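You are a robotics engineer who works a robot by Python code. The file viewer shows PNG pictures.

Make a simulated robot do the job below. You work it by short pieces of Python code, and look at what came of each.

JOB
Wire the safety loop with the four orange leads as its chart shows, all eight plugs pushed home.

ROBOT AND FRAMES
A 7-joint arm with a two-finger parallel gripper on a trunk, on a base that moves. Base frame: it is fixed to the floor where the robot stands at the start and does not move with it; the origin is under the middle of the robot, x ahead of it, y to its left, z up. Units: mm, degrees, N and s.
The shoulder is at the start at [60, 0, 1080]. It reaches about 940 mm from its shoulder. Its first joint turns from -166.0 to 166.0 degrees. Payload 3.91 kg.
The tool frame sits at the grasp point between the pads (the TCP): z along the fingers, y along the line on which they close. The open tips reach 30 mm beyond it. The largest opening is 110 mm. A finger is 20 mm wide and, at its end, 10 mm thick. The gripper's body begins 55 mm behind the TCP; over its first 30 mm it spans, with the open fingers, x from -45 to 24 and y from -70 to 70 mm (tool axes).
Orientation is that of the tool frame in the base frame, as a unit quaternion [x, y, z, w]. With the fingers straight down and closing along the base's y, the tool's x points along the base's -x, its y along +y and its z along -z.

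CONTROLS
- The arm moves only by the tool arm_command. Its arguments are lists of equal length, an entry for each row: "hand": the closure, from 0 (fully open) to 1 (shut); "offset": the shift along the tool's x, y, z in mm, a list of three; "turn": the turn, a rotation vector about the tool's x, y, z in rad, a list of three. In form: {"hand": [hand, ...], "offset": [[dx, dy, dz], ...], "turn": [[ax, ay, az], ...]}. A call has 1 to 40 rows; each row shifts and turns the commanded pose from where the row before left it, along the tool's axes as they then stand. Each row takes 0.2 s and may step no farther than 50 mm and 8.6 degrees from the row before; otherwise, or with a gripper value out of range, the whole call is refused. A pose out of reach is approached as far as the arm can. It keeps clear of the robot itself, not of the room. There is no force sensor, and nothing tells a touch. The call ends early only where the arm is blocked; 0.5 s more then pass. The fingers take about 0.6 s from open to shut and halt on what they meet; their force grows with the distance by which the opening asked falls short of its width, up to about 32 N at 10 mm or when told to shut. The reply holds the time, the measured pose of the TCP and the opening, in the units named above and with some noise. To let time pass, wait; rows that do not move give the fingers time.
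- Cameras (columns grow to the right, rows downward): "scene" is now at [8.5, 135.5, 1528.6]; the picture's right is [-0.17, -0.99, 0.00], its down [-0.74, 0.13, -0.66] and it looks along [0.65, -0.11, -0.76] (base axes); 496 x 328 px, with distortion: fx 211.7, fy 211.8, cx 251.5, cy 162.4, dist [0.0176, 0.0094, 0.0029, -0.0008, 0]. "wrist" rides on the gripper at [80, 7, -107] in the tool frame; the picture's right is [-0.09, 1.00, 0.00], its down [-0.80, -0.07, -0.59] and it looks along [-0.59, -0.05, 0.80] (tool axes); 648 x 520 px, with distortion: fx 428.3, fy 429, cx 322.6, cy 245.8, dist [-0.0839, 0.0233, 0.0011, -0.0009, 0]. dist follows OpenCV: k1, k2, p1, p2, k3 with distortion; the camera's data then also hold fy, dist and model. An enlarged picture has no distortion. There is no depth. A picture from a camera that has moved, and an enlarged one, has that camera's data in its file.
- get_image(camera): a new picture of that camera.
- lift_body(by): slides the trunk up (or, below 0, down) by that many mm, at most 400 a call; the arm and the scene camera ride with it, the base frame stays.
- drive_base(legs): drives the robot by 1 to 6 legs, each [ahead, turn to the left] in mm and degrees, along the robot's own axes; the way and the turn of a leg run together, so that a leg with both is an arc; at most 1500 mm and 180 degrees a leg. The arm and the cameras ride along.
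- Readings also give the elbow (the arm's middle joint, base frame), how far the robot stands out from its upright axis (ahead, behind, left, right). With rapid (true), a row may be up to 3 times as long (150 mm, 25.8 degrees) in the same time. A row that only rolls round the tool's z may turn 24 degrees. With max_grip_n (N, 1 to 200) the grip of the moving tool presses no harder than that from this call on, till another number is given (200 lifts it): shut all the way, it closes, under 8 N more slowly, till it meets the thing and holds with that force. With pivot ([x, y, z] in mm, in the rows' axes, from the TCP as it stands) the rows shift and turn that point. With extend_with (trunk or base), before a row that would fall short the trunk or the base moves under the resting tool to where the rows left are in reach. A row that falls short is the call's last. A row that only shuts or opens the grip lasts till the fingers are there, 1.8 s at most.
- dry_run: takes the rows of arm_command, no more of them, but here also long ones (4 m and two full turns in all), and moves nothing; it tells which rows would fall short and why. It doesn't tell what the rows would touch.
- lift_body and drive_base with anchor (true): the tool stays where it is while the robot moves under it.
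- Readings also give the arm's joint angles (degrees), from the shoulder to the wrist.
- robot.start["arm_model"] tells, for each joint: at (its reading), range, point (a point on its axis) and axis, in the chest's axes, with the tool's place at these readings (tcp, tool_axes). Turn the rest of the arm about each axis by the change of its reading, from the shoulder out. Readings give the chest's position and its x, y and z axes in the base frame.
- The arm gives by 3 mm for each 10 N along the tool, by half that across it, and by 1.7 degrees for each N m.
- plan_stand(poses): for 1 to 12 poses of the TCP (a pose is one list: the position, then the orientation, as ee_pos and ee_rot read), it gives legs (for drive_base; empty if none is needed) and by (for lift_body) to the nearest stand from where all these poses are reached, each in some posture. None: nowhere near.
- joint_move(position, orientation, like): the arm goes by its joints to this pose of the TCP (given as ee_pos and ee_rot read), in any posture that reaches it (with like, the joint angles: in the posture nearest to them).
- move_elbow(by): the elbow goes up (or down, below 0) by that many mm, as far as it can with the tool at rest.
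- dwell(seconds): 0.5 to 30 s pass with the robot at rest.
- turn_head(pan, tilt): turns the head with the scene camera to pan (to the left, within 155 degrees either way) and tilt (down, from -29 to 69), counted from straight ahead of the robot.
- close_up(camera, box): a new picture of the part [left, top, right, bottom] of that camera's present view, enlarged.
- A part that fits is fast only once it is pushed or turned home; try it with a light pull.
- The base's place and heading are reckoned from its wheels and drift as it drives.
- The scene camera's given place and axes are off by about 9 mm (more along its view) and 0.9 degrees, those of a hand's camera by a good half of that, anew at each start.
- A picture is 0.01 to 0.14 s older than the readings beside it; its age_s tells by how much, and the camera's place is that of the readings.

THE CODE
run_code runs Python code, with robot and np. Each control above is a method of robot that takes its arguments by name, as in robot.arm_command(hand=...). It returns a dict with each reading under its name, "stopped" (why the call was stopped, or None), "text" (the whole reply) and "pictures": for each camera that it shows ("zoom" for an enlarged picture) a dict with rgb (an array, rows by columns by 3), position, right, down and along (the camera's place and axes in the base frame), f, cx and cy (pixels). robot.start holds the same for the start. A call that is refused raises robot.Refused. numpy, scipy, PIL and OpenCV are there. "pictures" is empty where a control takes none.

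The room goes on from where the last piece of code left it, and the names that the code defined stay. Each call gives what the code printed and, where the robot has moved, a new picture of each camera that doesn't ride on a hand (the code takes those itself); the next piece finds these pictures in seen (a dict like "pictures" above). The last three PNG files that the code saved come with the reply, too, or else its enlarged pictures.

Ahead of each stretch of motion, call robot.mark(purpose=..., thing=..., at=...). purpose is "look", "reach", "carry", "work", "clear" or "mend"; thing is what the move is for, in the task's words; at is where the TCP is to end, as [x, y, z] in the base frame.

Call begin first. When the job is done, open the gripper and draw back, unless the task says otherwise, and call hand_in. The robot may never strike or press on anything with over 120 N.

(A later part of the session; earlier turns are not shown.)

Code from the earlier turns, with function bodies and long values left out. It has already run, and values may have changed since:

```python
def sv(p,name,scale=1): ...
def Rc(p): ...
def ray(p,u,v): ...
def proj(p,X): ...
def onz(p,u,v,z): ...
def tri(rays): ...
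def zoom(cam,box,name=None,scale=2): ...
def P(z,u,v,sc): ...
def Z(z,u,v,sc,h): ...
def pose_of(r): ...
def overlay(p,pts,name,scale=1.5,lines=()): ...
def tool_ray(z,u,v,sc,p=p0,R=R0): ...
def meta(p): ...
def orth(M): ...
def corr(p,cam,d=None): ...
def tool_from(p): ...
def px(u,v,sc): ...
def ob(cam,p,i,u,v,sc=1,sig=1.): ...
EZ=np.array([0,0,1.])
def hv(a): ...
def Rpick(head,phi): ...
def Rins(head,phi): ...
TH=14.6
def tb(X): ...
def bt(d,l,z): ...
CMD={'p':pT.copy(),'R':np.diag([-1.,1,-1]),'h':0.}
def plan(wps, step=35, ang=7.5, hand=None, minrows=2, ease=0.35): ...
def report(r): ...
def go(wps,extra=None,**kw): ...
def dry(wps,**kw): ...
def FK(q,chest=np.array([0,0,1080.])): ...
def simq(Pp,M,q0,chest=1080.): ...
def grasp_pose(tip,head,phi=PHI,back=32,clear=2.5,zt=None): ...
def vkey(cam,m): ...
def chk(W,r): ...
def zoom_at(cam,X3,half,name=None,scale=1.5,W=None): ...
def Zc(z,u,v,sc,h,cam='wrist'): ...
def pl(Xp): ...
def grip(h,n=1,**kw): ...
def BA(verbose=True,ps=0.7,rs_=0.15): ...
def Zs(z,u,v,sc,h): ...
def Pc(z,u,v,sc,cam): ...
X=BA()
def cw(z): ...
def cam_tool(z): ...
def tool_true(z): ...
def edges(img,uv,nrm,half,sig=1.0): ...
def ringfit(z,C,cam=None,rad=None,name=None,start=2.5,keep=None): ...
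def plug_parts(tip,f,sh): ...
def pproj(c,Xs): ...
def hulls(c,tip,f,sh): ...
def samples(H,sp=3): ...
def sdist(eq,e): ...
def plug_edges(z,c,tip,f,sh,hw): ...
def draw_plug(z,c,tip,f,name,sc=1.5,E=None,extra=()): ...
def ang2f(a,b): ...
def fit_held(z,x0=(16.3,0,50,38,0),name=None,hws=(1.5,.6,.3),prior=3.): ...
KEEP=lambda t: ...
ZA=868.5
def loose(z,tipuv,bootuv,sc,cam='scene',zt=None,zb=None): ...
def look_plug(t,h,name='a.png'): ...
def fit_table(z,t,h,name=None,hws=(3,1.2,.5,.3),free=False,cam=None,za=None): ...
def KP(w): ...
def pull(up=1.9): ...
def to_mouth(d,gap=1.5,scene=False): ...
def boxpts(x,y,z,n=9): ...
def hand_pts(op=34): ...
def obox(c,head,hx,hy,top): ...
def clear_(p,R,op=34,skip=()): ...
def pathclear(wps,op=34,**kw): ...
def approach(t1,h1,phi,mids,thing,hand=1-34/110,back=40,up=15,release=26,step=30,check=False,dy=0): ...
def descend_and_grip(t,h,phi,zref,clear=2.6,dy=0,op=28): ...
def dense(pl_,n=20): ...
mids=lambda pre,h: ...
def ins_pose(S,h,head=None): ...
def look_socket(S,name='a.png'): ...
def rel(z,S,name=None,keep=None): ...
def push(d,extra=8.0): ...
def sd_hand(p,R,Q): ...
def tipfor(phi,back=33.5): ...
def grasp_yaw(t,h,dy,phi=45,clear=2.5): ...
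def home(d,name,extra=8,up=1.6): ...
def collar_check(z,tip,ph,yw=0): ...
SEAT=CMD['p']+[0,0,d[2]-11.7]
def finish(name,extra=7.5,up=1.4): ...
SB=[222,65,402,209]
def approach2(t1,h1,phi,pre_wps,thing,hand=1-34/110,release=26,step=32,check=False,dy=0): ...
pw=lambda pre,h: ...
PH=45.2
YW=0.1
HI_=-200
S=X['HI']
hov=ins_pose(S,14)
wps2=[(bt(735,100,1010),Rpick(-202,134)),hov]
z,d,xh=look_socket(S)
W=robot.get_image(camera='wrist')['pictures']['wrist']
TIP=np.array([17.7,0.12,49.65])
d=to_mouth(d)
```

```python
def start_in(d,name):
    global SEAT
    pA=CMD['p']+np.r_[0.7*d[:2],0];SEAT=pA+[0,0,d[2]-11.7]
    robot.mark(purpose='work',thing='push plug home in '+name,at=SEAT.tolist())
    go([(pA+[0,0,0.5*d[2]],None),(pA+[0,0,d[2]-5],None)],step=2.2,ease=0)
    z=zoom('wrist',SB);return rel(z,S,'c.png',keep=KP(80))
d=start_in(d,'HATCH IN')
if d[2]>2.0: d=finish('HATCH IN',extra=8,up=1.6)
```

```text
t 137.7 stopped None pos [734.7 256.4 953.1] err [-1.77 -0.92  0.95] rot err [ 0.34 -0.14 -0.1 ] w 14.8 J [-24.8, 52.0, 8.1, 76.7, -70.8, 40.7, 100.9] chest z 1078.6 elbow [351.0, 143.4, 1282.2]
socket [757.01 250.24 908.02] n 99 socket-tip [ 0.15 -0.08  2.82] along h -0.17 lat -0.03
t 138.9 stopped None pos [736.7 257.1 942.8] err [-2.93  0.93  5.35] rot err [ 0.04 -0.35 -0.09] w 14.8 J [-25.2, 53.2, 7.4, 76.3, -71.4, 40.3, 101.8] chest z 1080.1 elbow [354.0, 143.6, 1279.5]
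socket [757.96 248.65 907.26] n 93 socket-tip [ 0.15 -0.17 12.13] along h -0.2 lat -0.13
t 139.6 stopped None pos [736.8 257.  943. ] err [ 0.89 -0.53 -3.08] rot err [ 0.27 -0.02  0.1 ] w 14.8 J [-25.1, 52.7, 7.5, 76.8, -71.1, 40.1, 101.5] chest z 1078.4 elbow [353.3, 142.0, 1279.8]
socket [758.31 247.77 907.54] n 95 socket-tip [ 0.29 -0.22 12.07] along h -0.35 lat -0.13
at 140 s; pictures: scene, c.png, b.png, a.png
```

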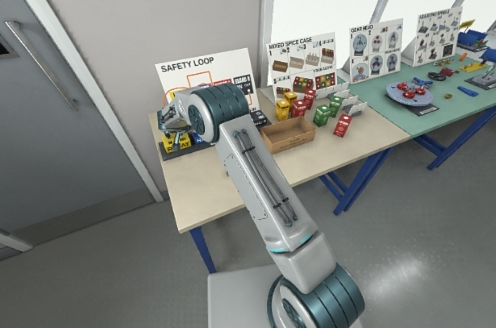

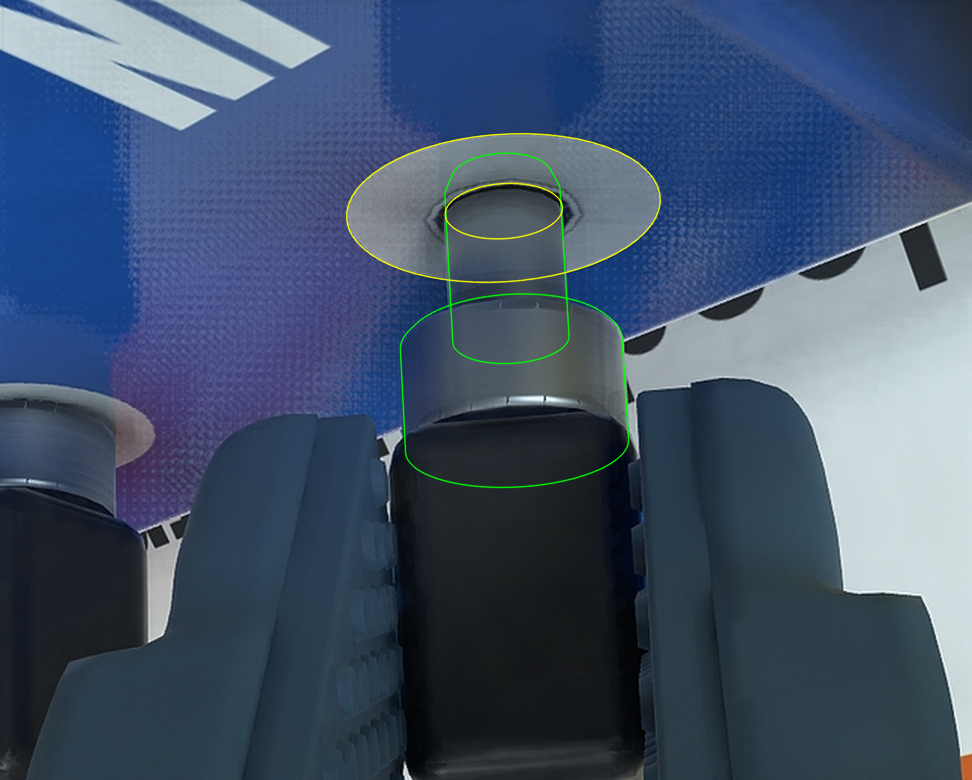

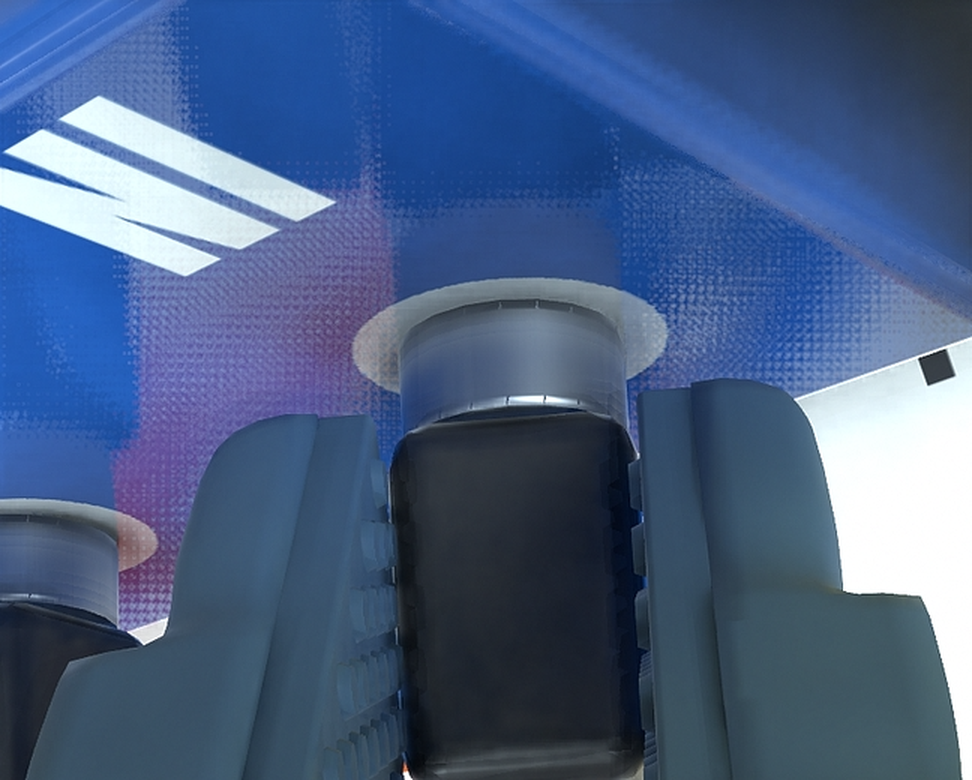

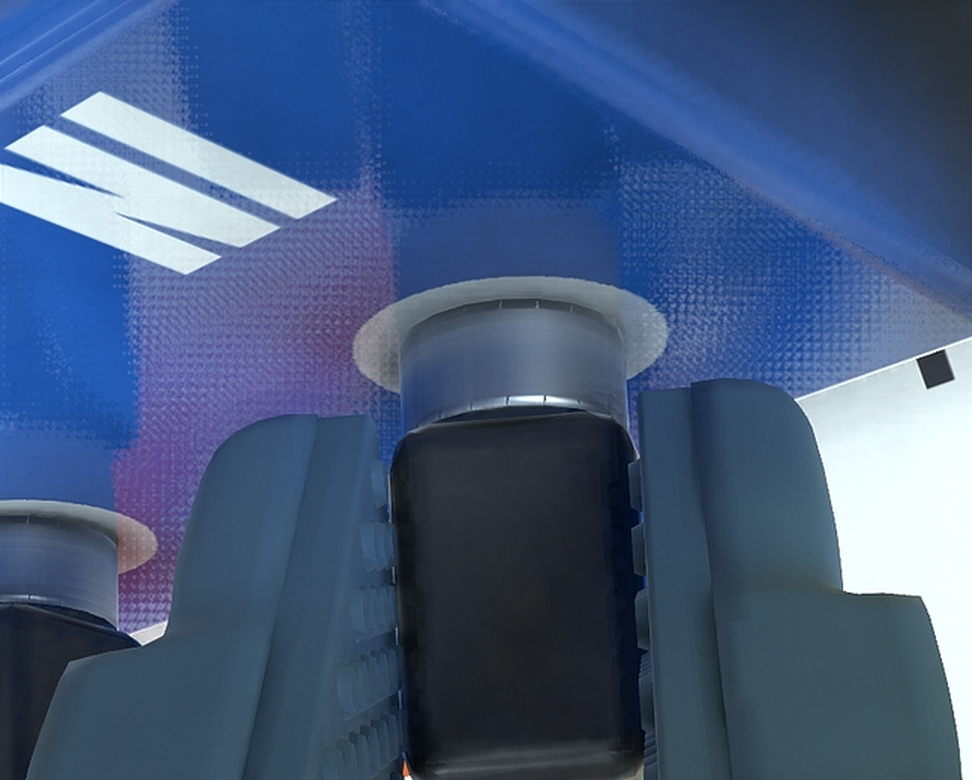

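```python
wps=[(CMD['p']-42*CMD['R'][:,2]+[0,0,8]+8*hv(HI_),CMD['R']),(bt(665,100,1050),Rpick(-190,102)),(bt(600,25,1025),Rpick(-176,60))]
print(pathclear(wps));dry(wps)
robot.mark(purpose='clear',thing='plug in HATCH IN',at=wps[0][0].tolist())
grip(1-26/110)
robot.mark(purpose='reach',thing='second plug of fourth lead',at=bt(550,0,892).tolist())
go(wps,step=30,ease=.5,hand=1-34/110)
W=robot.get_image(camera='wrist')['pictures']['wrist'];sv(W,'a.png',1.5)
zq=zoom('scene',[150,70,340,215],'c.png',2)
```

```text
{'fing-modules': 10.8}
13 rows
every row is in reach
t 140.3 stopped None pos [735.4 254.8 944.5] err [-0.51 -2.73 -1.58] rot err [-0.12  0.2  -0.06] w 25.6 J [-25.0, 52.7, 7.7, 76.5, -70.8, 40.7, 100.8] chest z 1078.7 elbow [353.3, 142.0, 1279.8]
t 143.5 stopped None pos [ 572.9  174.  1024.6] err [-1.42 -1.43 -0.4 ] rot err [ 0.07 -0.09 -0.22] w 33.3 J [4.3, 53.7, 41.2, 66.1, -18.8, 97.6, 29.8] chest z 1080.0 elbow [386.7, -0.4, 1281.2]
at 143 s; pictures: scene, a.png, c.png
```

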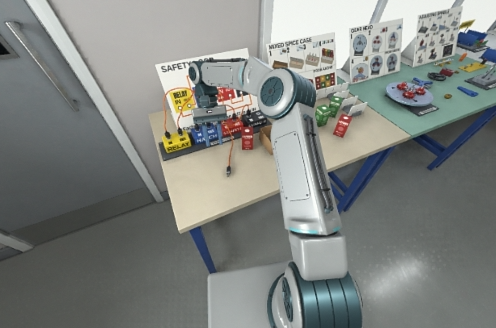

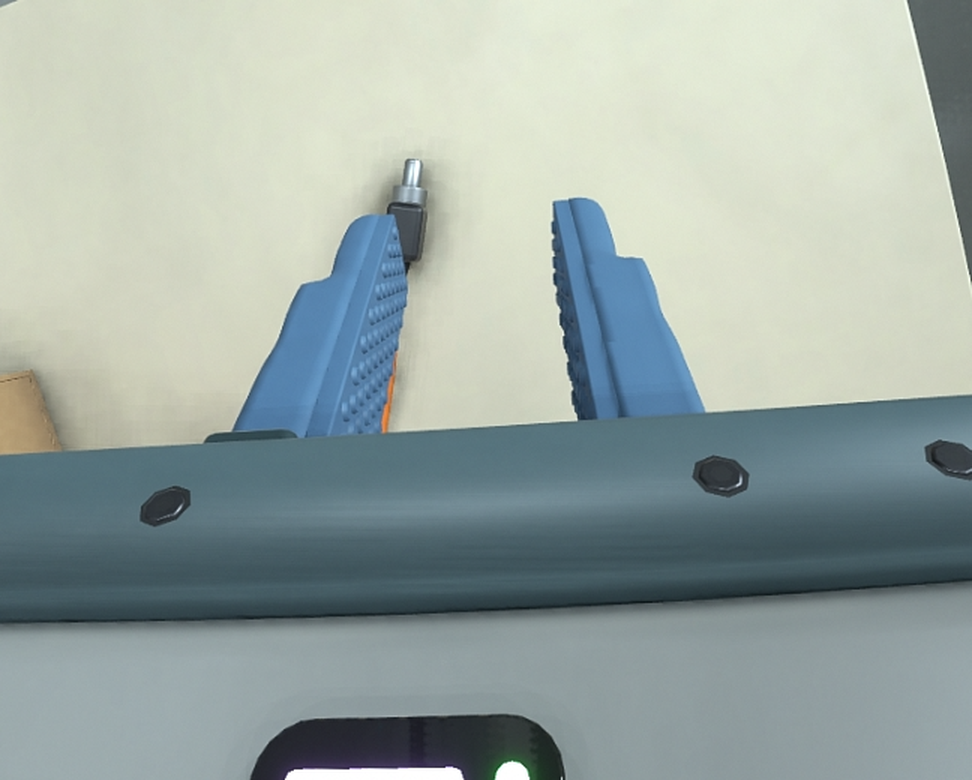

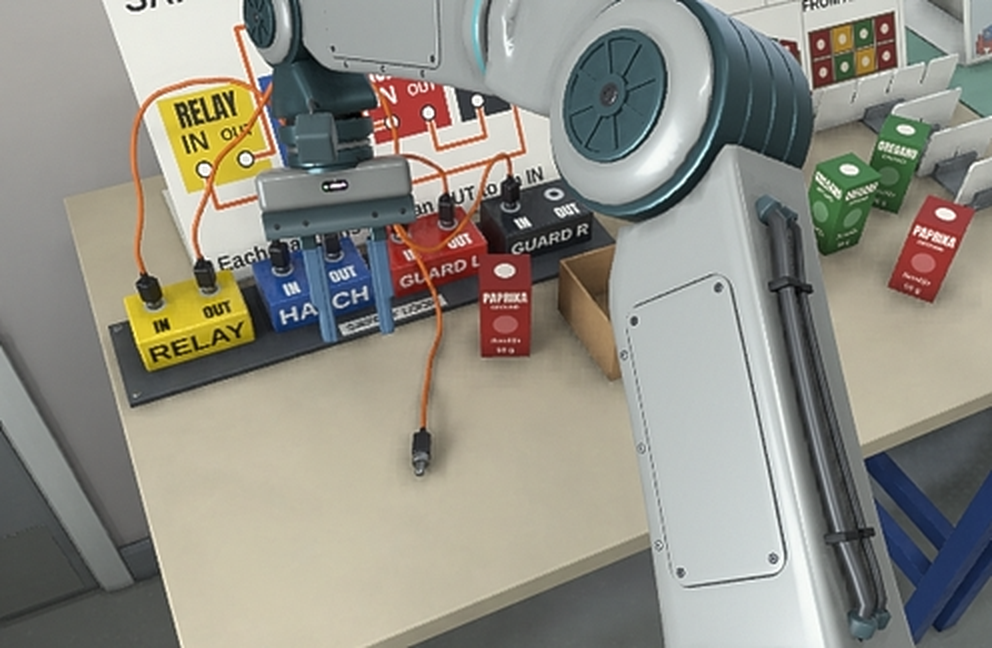

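```python
zs=zoom('scene',[203,150,253,183],'a.png',2)
zs2=zoom('scene',[195,100,265,160],'b.png',2)
zp=zoom('wrist',[220,90,328,177],'c.png',1.5)
```

```text
at 143 s; pictures: a.png, b.png, c.png
```

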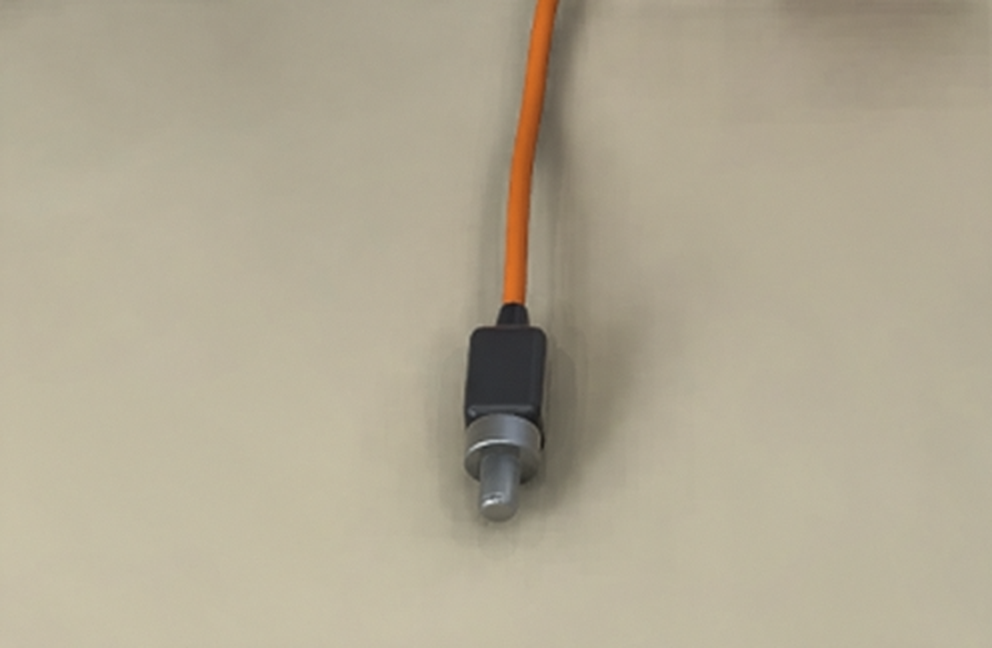

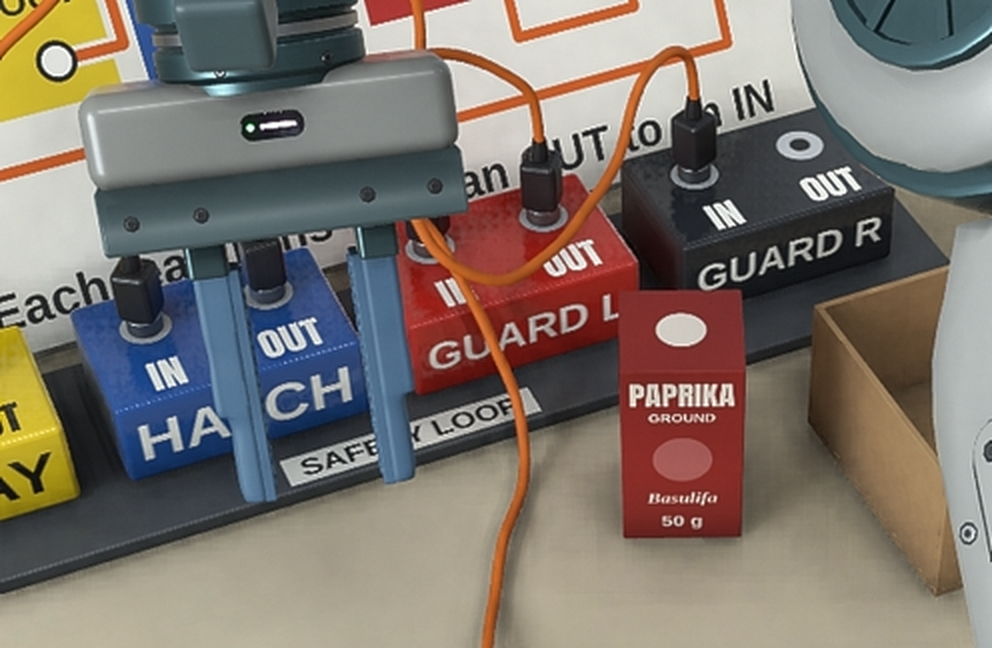

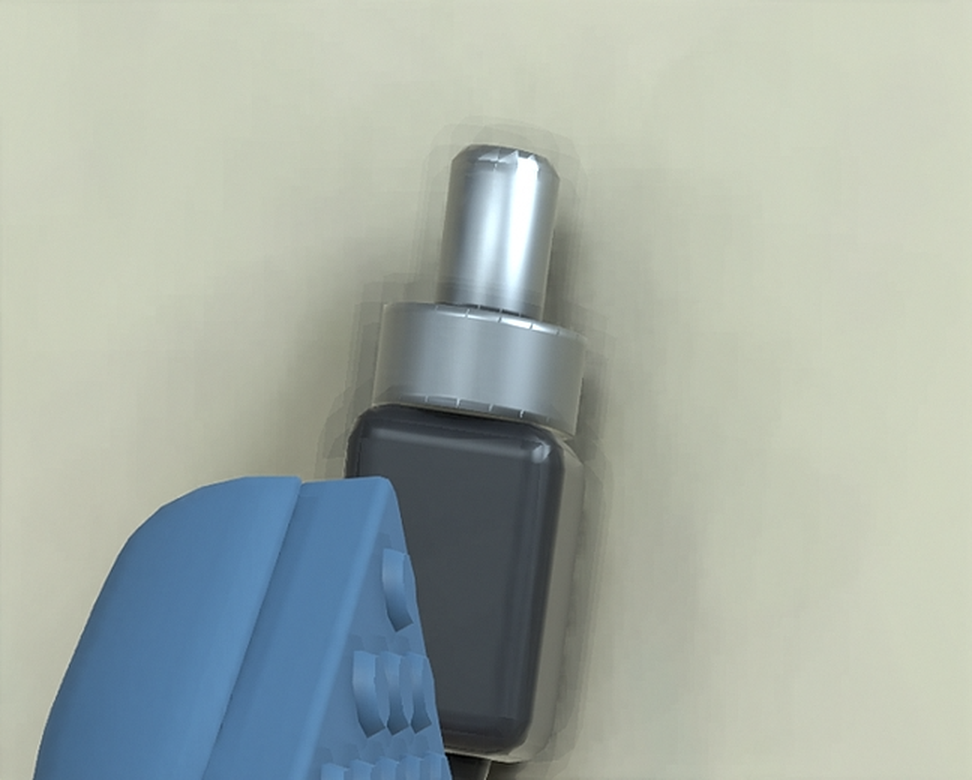

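```python
t1,h1=loose(zs,(497,509),(514,307),2)
print(tri([Pc(zp,509,150,1.5,'wrist'),Pc(zs,497,509,2,'scene')]))
t1,h1=fit_table(zs,t1,h1,cam=corr(zs,'scene'),hws=(2,1,.6));h1=h1-360 if h1>0 else h1
LOOP=dense([bt(*q) for q in [(802,-126,946),(802,-122,968),(798,-104,990),(775,-64,1008),(745,-46,1010),(724,-42,1000),(707,-50,981),(703,-75,963),(727,-112,956),(760,-143,963),(792,-176,979),(805,-198,957)]],6)
for phi in (45,52):
  for dy in (0,8,14,20):
    g=grasp_yaw(t1,h1,dy,phi);print(phi,dy,clear_(*g),round(min(v.min() for v in sd_hand(*g,LOOP).values())))
GIC=np.array([bt(805,-198,zz) for zz in range(910,975,6)])
for phi in (45,52):
  for ht in (180,190,200,210,220):
    R=Rins(ht+TH,phi);p=X['GO']-12*EZ-R@tipfor(phi)
    print(phi,ht,clear_(p,R,16),round(min(v.min() for v in sd_hand(p,R,LOOP).values())),round(min(v.min() for v in sd_hand(p,R,GIC).values())))
```

```text
tip [514.97 138.4  868.5 ] [533.23   4.12 868.5 ] len 52.0 head 171.0 table 156.4
(array([514.4 , 139.31, 868.95]), [0.9301664339315275, 0.9301664339314717])
fit [513.95 138.53 171.07] n [17, 14, 10] med 0.25
45 0 {'body-paprika': 10.5, 'block-paprika': 27.0, 'flange-paprika': 1.4} -15
45 8 {'body-paprika': 4.3, 'block-paprika': 43.6, 'flange-paprika': 17.6} -14
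45 14 {'body-paprika': 14.8, 'flange-paprika': 29.8} -14
45 20 {'body-paprika': 25.2, 'flange-paprika': 40.7} -15
52 0 {'body-paprika': 24.0, 'block-paprika': 27.6, 'flange-paprika': 2.8} 8
52 8 {'body-paprika': 17.9, 'block-paprika': 43.6, 'flange-paprika': 18.1} 10
52 14 {'body-paprika': 18.8, 'flange-paprika': 30.6} 9
52 20 {'body-paprika': 25.7, 'flange-paprika': 41.0} 8
45 180 {'body-turmeric': 44.6, 'cam-carton': 18.6, 'fing-modules': 6.6} 31 27
45 190 {'body-turmeric': 30.4, 'cam-carton': 18.6, 'fing-modules': 6.6} 34 27
45 200 {'body-turmeric': 16.2, 'cam-carton': 18.6, 'fing-modules': 6.6} 37 26
45 210 {'body-turmeric': 11.3, 'cam-carton': 18.6, 'fing-modules': 6.6} 39 28
45 220 {'body-carton': 44.6, 'body-turmeric': 11.0, 'cam-carton': 18.6, 'flange-turmeric': 42.9, 'fing-modules': 6.6, 'fing-turmeric': 39.5} 42 30
52 180 {'body-paprika': 38.9, 'body-turmeric': 43.3, 'cam-carton': 0.0, 'flange-paprika': 43.6, 'flange-carton': 43.0, 'fing-modules': 5.0} 32 27
52 190 {'body-carton': 42.8, 'body-turmeric': 28.3, 'cam-carton': 0.0, 'flange-carton': 43.0, 'fing-modules': 5.0} 35 27
52 200 {'body-carton': 38.4, 'body-turmeric': 12.9, 'cam-carton': 0.0, 'flange-carton': 43.0, 'fing-modules': 5.0} 38 27
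52 210 {'body-carton': 35.6, 'body-turmeric': 1.2, 'cam-carton': 0.0, 'flange-carton': 43.0, 'fing-modules': 5.0, 'fing-turmeric': 40.1} 40 28
52 220 {'body-carton': 34.7, 'body-turmeric': 0.7, 'cam-carton': 0.0, 'flange-carton': 43.0, 'flange-turmeric': 34.7, 'fing-modules': 5.0, 'fing-turmeric': 31.9} 42 31
at 143 s; pictures: none, as the robot has not moved
```

```python
PHI=50;t1=np.array([514.2,138.9,ZA])
pg,Rg=grasp_yaw(t1,h1,0,PHI);pre=pg+[0,0,42]
wps=[(pre+[0,0,45]+8*hv(h1+270),Rpick(h1+3,55)),(pre,Rg)]
print(pathclear(wps+[(pg,Rg)]));dry(wps+[(pg,Rg)])
robot.mark(purpose='reach',thing='second plug of fourth lead',at=pg.tolist())
go(wps,step=24,ease=.7)
zp=look_plug(t1,h1)
t2,h2=fit_table(zp,t1,h1,'a.png');print(t2-t1,h2-h1)
zs2=zoom('scene',[195,100,285,180],'b.png',2)
```

```text
{'block-paprika': 27.6, 'flange-paprika': 2.0, 'body-paprika': 19.6}
5 rows
every row is in reach
t 144.9 stopped None pos [558.7 130.4 934.7] err [-0.08 -1.5   0.29] rot err [-0.28  0.02  0.12] w 33.3 J [9.6, 60.6, 36.9, 71.0, -12.8, 92.6, 34.1] chest z 1080.0 elbow [404.4, -35.7, 1238.2]
mount [  79.03    5.76 -105.64] [-0.16 -0.08  0.04] vs cmd [-0.39 -2.36 -1.2 ] [-0.2  -0.08 -0.02] FK [-0.4  -1.73  0.34]
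fit [ 514.44  137.56 -188.82] n [61, 52, 34] med 0.5
[ 0.24 -1.34  0.  ] 0.11027986158802605
at 145 s; pictures: scene, a.png, b.png
```

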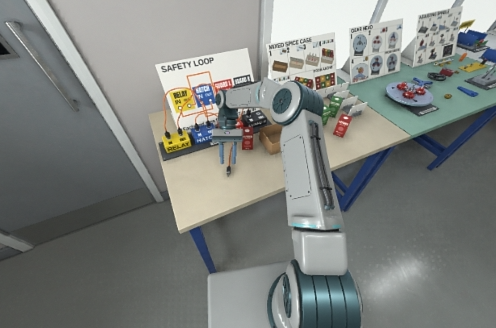

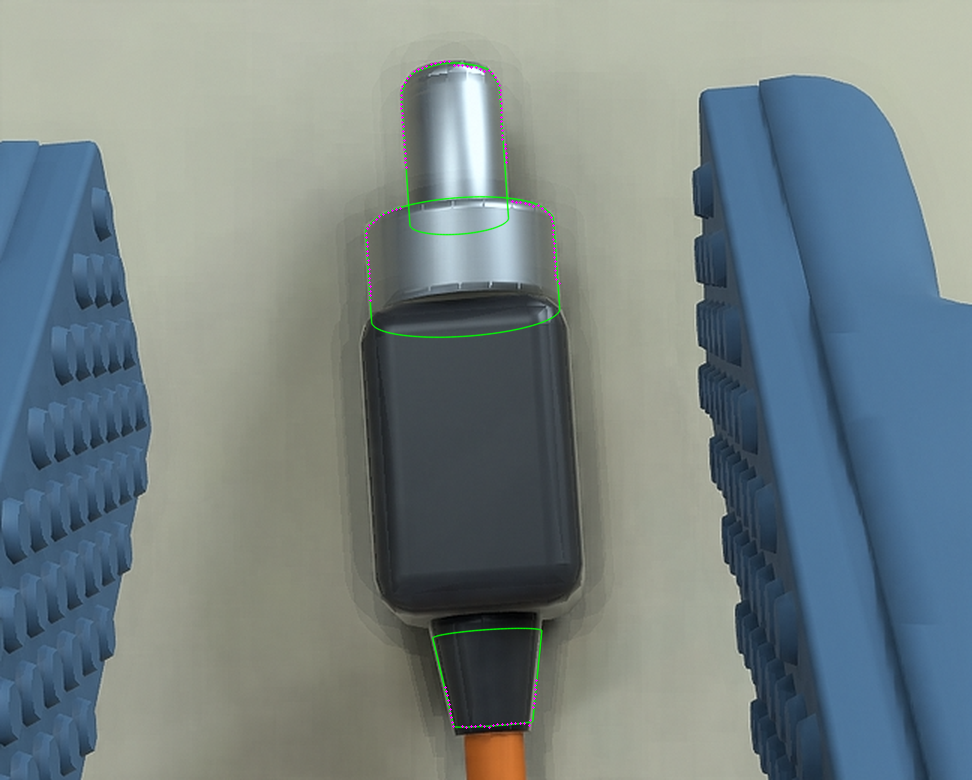

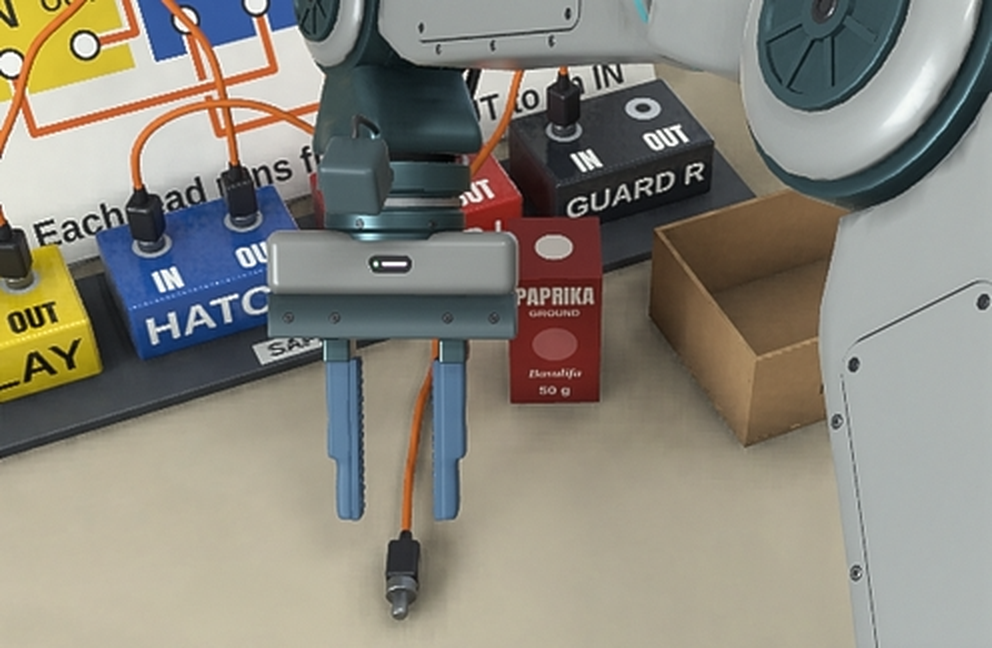

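```python
HB=[212,72,432,248]
xb=descend_and_grip(t2,h2,PHI,zp)
if abs(xb[1])<4 and abs(xb[4])<6:
    r=grip(1.0);zc_=zoom('wrist',HB);xh=fit_held(zc_,(xb[0],0,xb[2],PHI,0),'a.png',hws=(1.2,.5,.3))
zs2=zoom('scene',[195,100,285,180],'c.png',2)
```

```text
grasp [559.22 132.18 892.87] off [-0.24 -1.93 -0.45] {'body-paprika': 19.3, 'block-paprika': 28.2, 'flange-paprika': 2.5}
t 146.2 stopped None pos [558.4 130.3 892.5] err [-0.82 -1.88 -0.37] rot err [-0.28  0.02  0.01] w 28.1 J [9.5, 64.6, 36.8, 70.8, -14.9, 89.4, 34.1] chest z 1079.8 elbow [414.4, -34.8, 1212.0]
held [19.3   0.76 44.82 51.98  0.1 ] n [62, 52, 36] med 0.48
expected in tool [19.81  0.13 47.31] axis over corner 7.486425634725919
t 146.8 stopped None pos [558.5 130.4 892.4] err [-0.72 -1.78 -0.47] rot err [-0.27  0.16  0.  ] w 14.9 J [9.5, 64.6, 36.8, 70.8, -14.9, 89.4, 34.1] chest z 1079.8 elbow [414.4, -34.8, 1212.0]
held [19.24  0.31 45.11 51.47  0.81] n [62, 53, 37] med 0.48
at 147 s; pictures: scene, b.png, a.png, c.png
```

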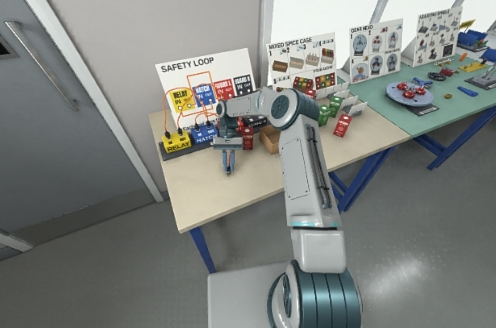

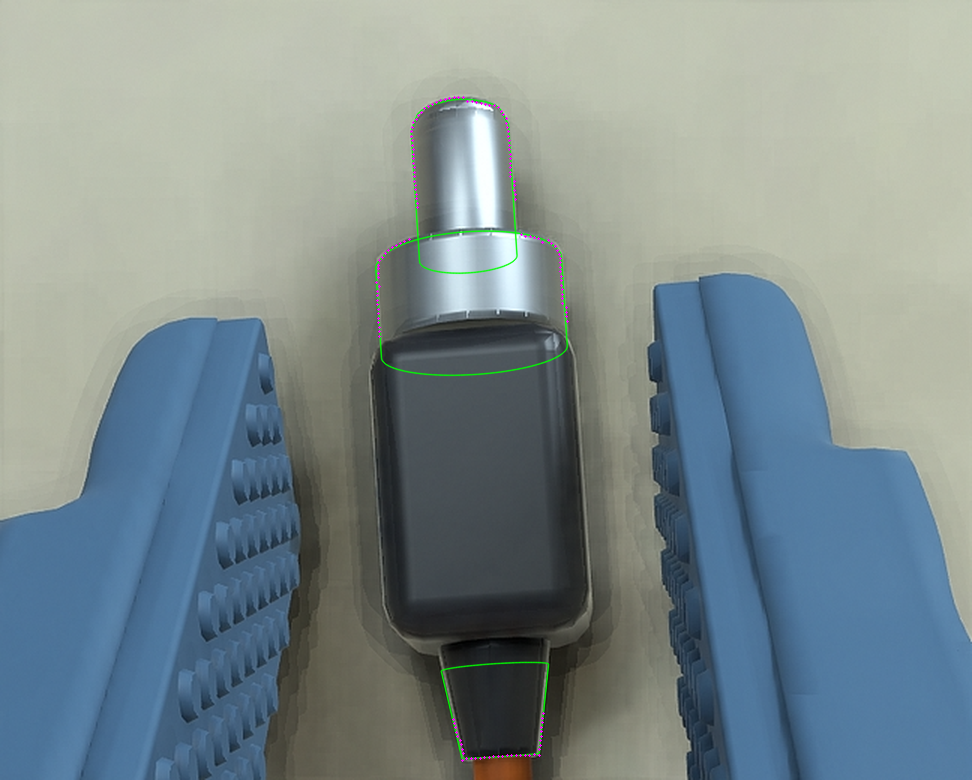

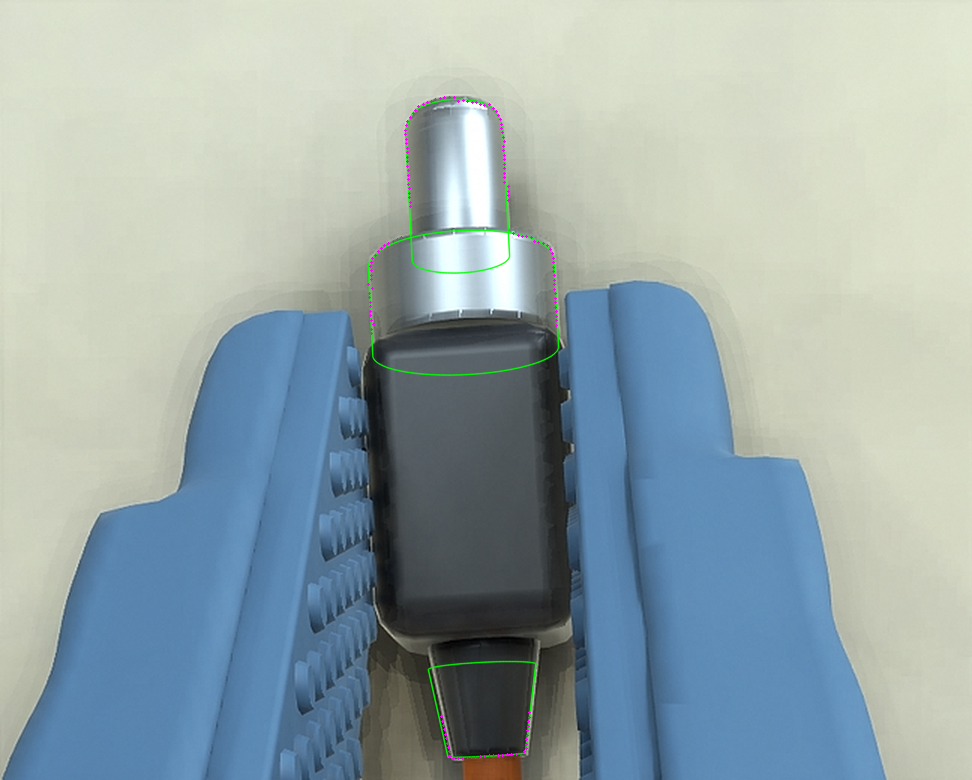

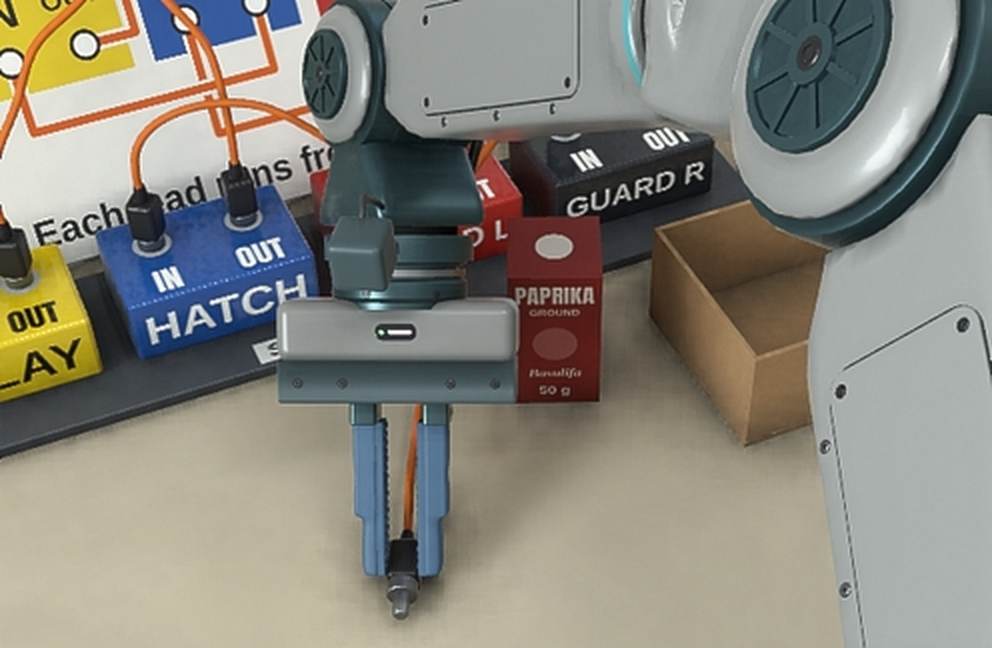

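```python
TIP=np.array([18.9,0.2,46.4]);PH=50.2;YW=0.4;HI_=-156;S=X['GO']
hov=ins_pose(S,14)
wps=[(bt(566,4,975),Rpick(-187,60)),(bt(560,-10,1115),Rpick(-178,95))]
wps2=[(bt(640,-170,1110),Rpick(-165,122)),(bt(748,-252,1030),Rpick(-157,137)),hov]
print(pathclear(wps+wps2+[ins_pose(S,-12)],op=15))
dry(wps+wps2+[ins_pose(S,-20)])
rows,Pp,M=plan(wps+wps2);print(simq(Pp,M,LAST['joint angles'])[::3])
robot.mark(purpose='carry',thing='second plug of fourth lead to GUARD R OUT',at=ins_pose(S,-12)[0].tolist())
r=go(wps,step=26,ease=.5)
W=robot.get_image(camera='wrist')['pictures']['wrist'];sv(W,'a.png',1.5)
zq=zoom('scene',[150,70,300,170],'c.png',2)
```

```text
{'body-paprika': 19.3, 'block-paprika': 28.2, 'flange-paprika': 2.5, 'cam-carton': 2.8, 'fing-modules': 4.5, 'body-turmeric': 29.9, 'body-carton': 45.0}
25 rows
every row is in reach
[[  9.37  64.79  36.86  70.49 -14.87  89.46  34.01   0.  ]
 [ 10.39  53.85  39.35  78.8  -14.96  85.14  36.24   0.  ]
 [ 13.67  38.84  42.91  86.91 -17.46  77.9   34.7    0.  ]
 [ 19.54  23.67  46.21  96.27 -20.28  64.48  30.31   0.  ]
 [ 31.27  21.35  47.34 101.67 -22.14  45.47  15.64   0.  ]
 [ 40.46  30.68  49.45  95.99 -25.16  31.58  -0.03   0.  ]
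 [ 40.8   46.02  50.31  85.3  -29.3   24.19 -10.42   0.  ]
 [ 38.9   58.28  51.21  77.46 -32.52  18.33 -17.41   0.  ]]
t 149.1 stopped None pos [ 543.   131.8 1113.4] err [-1.44  0.32 -1.6 ] rot err [-0.08 -0.05 -0.17] w 14.9 J [19.2, 22.6, 45.1, 97.3, -19.8, 62.9, 29.6] chest z 1080.2 elbow [233.3, -31.1, 1419.1]
at 150 s; pictures: scene, a.png, c.png
```

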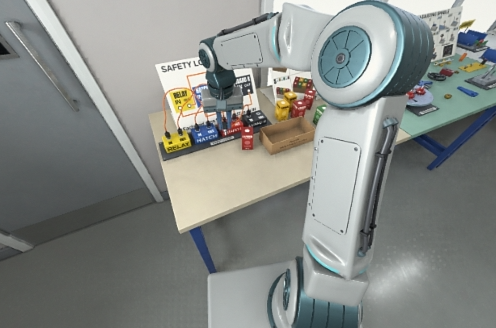

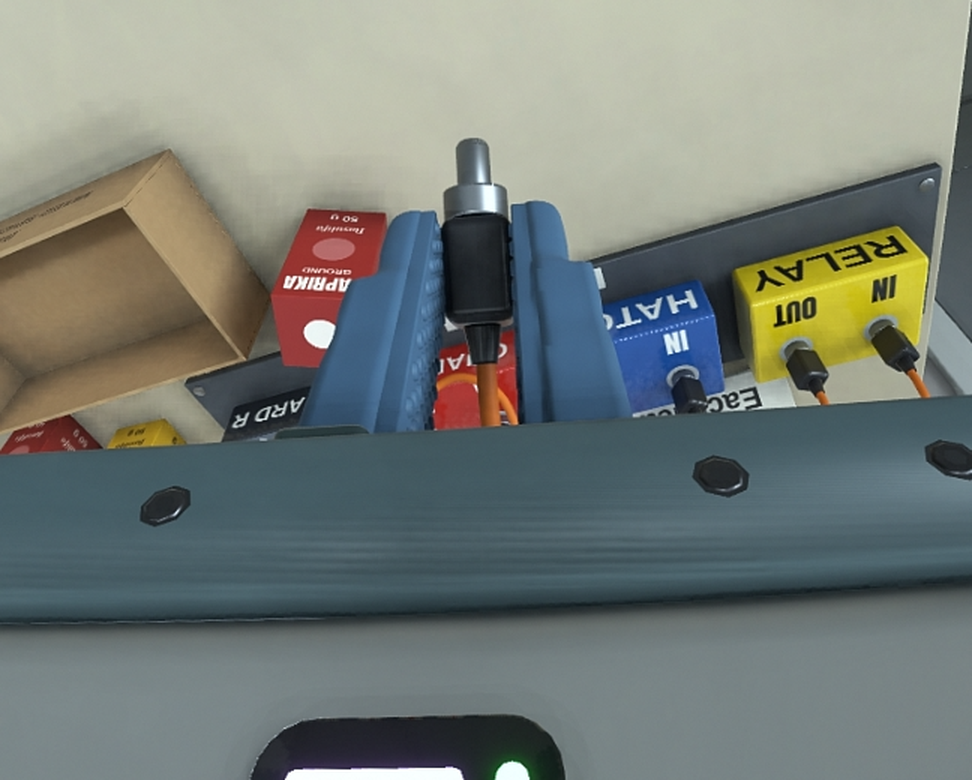

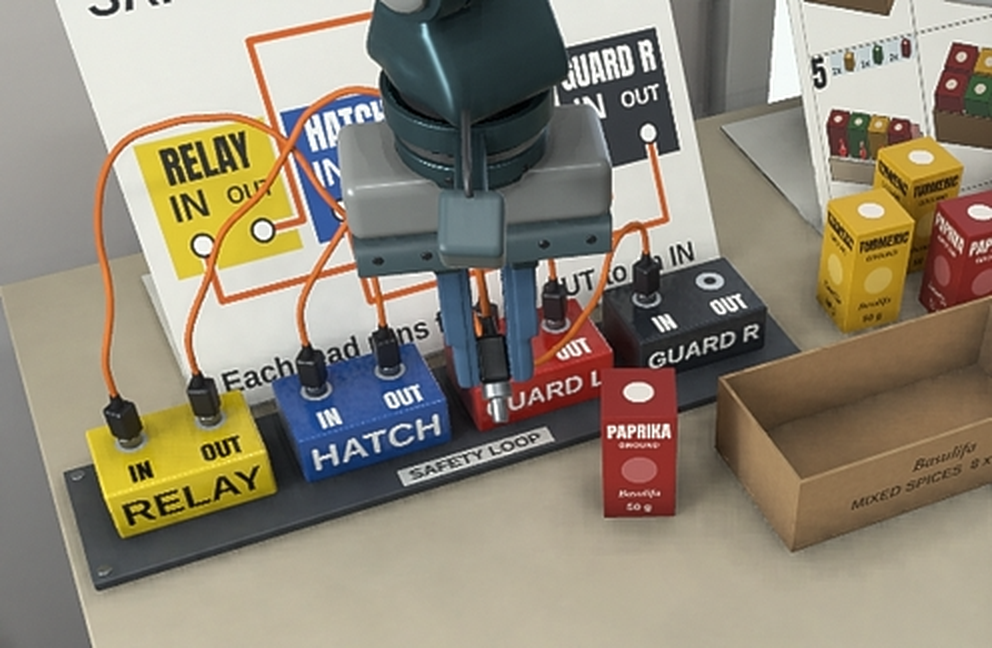

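```python
r=go(wps2,step=24,ease=.7)
z,d,xh=look_socket(S)
print(collar_check(z,TIP,PH,YW))
zs=zoom_at('scene',S+[-20,20,30],50,'b.png',2.5)
zq=zoom('scene',[150,70,300,170],'c.png',2)
```

```text
t 154.3 stopped None pos [820.8 -50.4 963.7] err [-0.68 -1.94 -0.79] rot err [-0.14  0.06 -0.03] w 14.9 J [36.6, 63.4, 49.3, 74.6, -32.0, 14.3, -20.7] chest z 1080.4 elbow [358.7, -185.6, 1226.0]
held [19.79  0.35 44.25 51.22  0.46] n [62, 54, 37] med 0.25
socket [841.41 -38.62 906.58] n 174 socket-tip [ -1.23   1.28 -11.28] along h 0.59 lat 1.74
(array([7.46, 7.83]), 7.644)
at 154 s; pictures: scene, a.png, b.png, c.png
```

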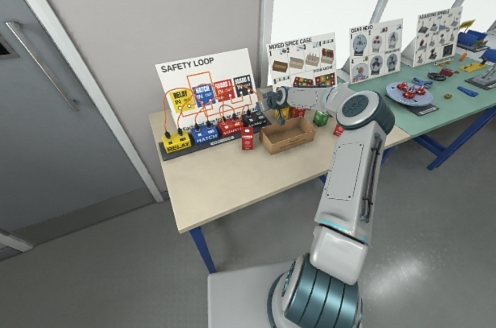

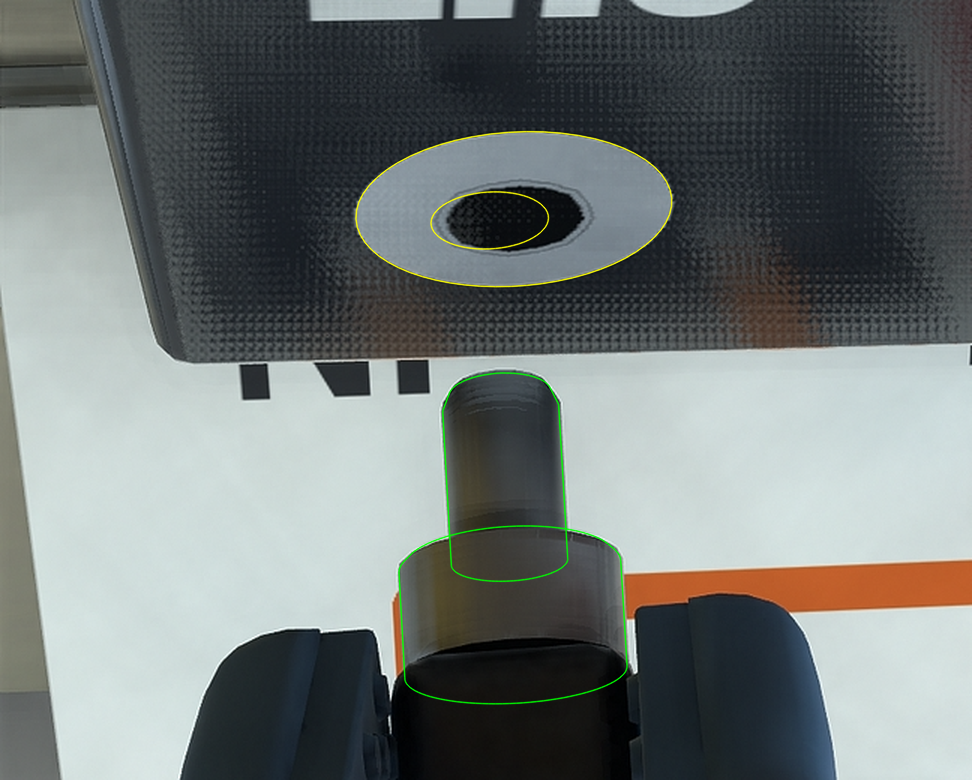

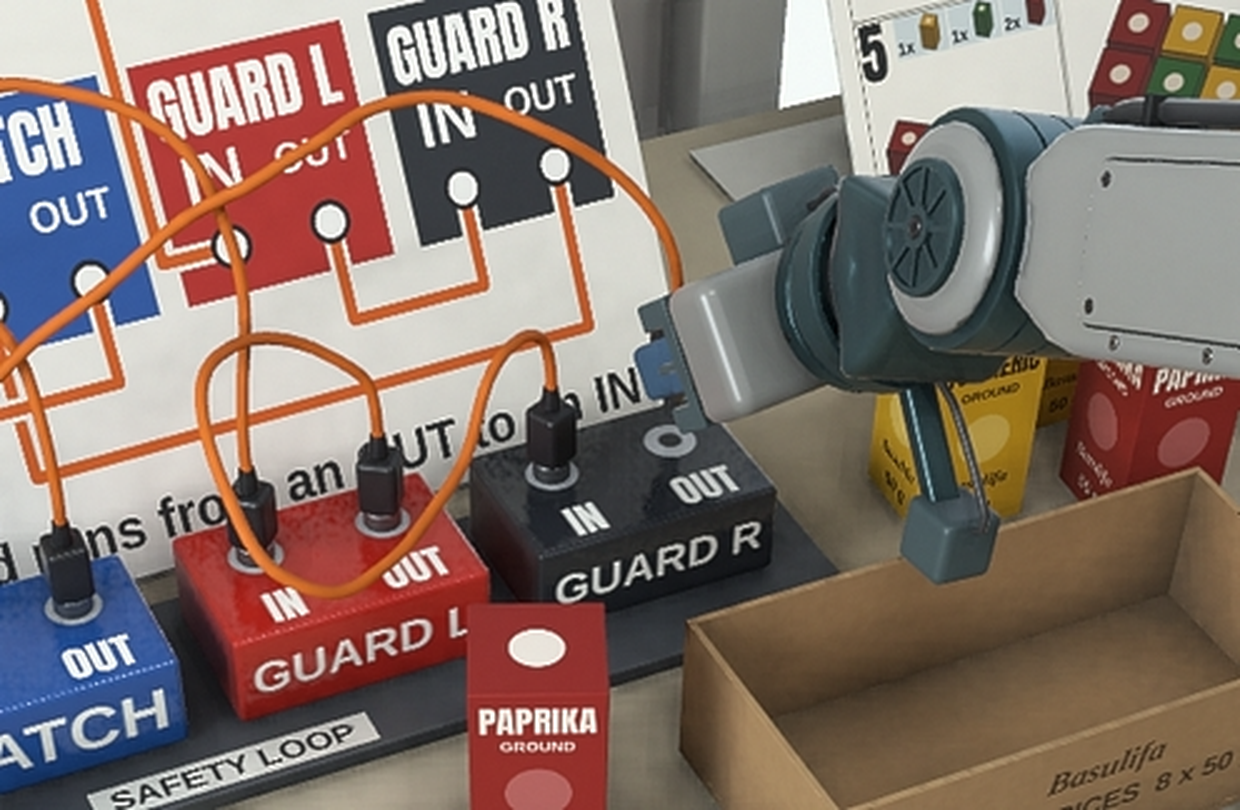

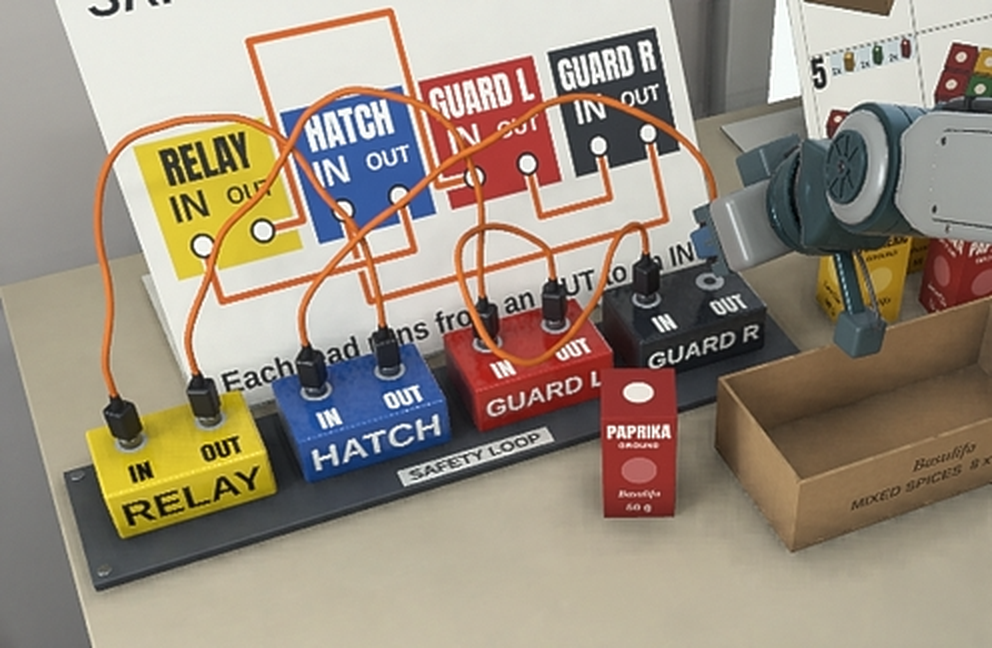

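```python
pp,RR=tool_true(z)
for uv in [(940,583),(902,552),(990,570)]:
    o,rr=Pc(zs,*uv,2.5,'scene');o_=RR.T@(o-pp);r_=RR.T@rr
    print([tb(o+rr*(y-o_[1])/r_[1]).round(0) for y in (22,-8)])
TIP=np.array([19.1,0.3,46.4]);d=rel(z,S)
d=d-0.25*(d@CMD['R'][:,1])*CMD['R'][:,1]
d=to_mouth(d,gap=1.7)
zs=zoom_at('scene',S+[-20,20,30],50,'b.png',2.5)
```

```text
[array([ 617., -259.,  973.]), array([ 653., -284.,  938.])]
[array([ 637., -256.,  972.]), array([ 675., -281.,  937.])]
[array([ 595., -263.,  994.]), array([ 630., -288.,  961.])]
socket [841.41 -38.62 906.58] n 174 socket-tip [ -1.07   1.24 -11.13] along h 0.46 lat 1.64
t 155.1 stopped None pos [820.2 -49.4 954.6] err [-0.38 -1.81 -0.47] rot err [-0.06  0.18  0.03] w 14.9 J [36.3, 63.9, 48.7, 75.0, -32.1, 13.4, -20.7] chest z 1080.4 elbow [361.0, -188.6, 1225.4]
socket [840.5  -39.61 907.63] n 139 socket-tip [-0.25 -0.42 -2.33] along h 0.4 lat -0.27
at 155 s; pictures: scene, a.png, b.png
```

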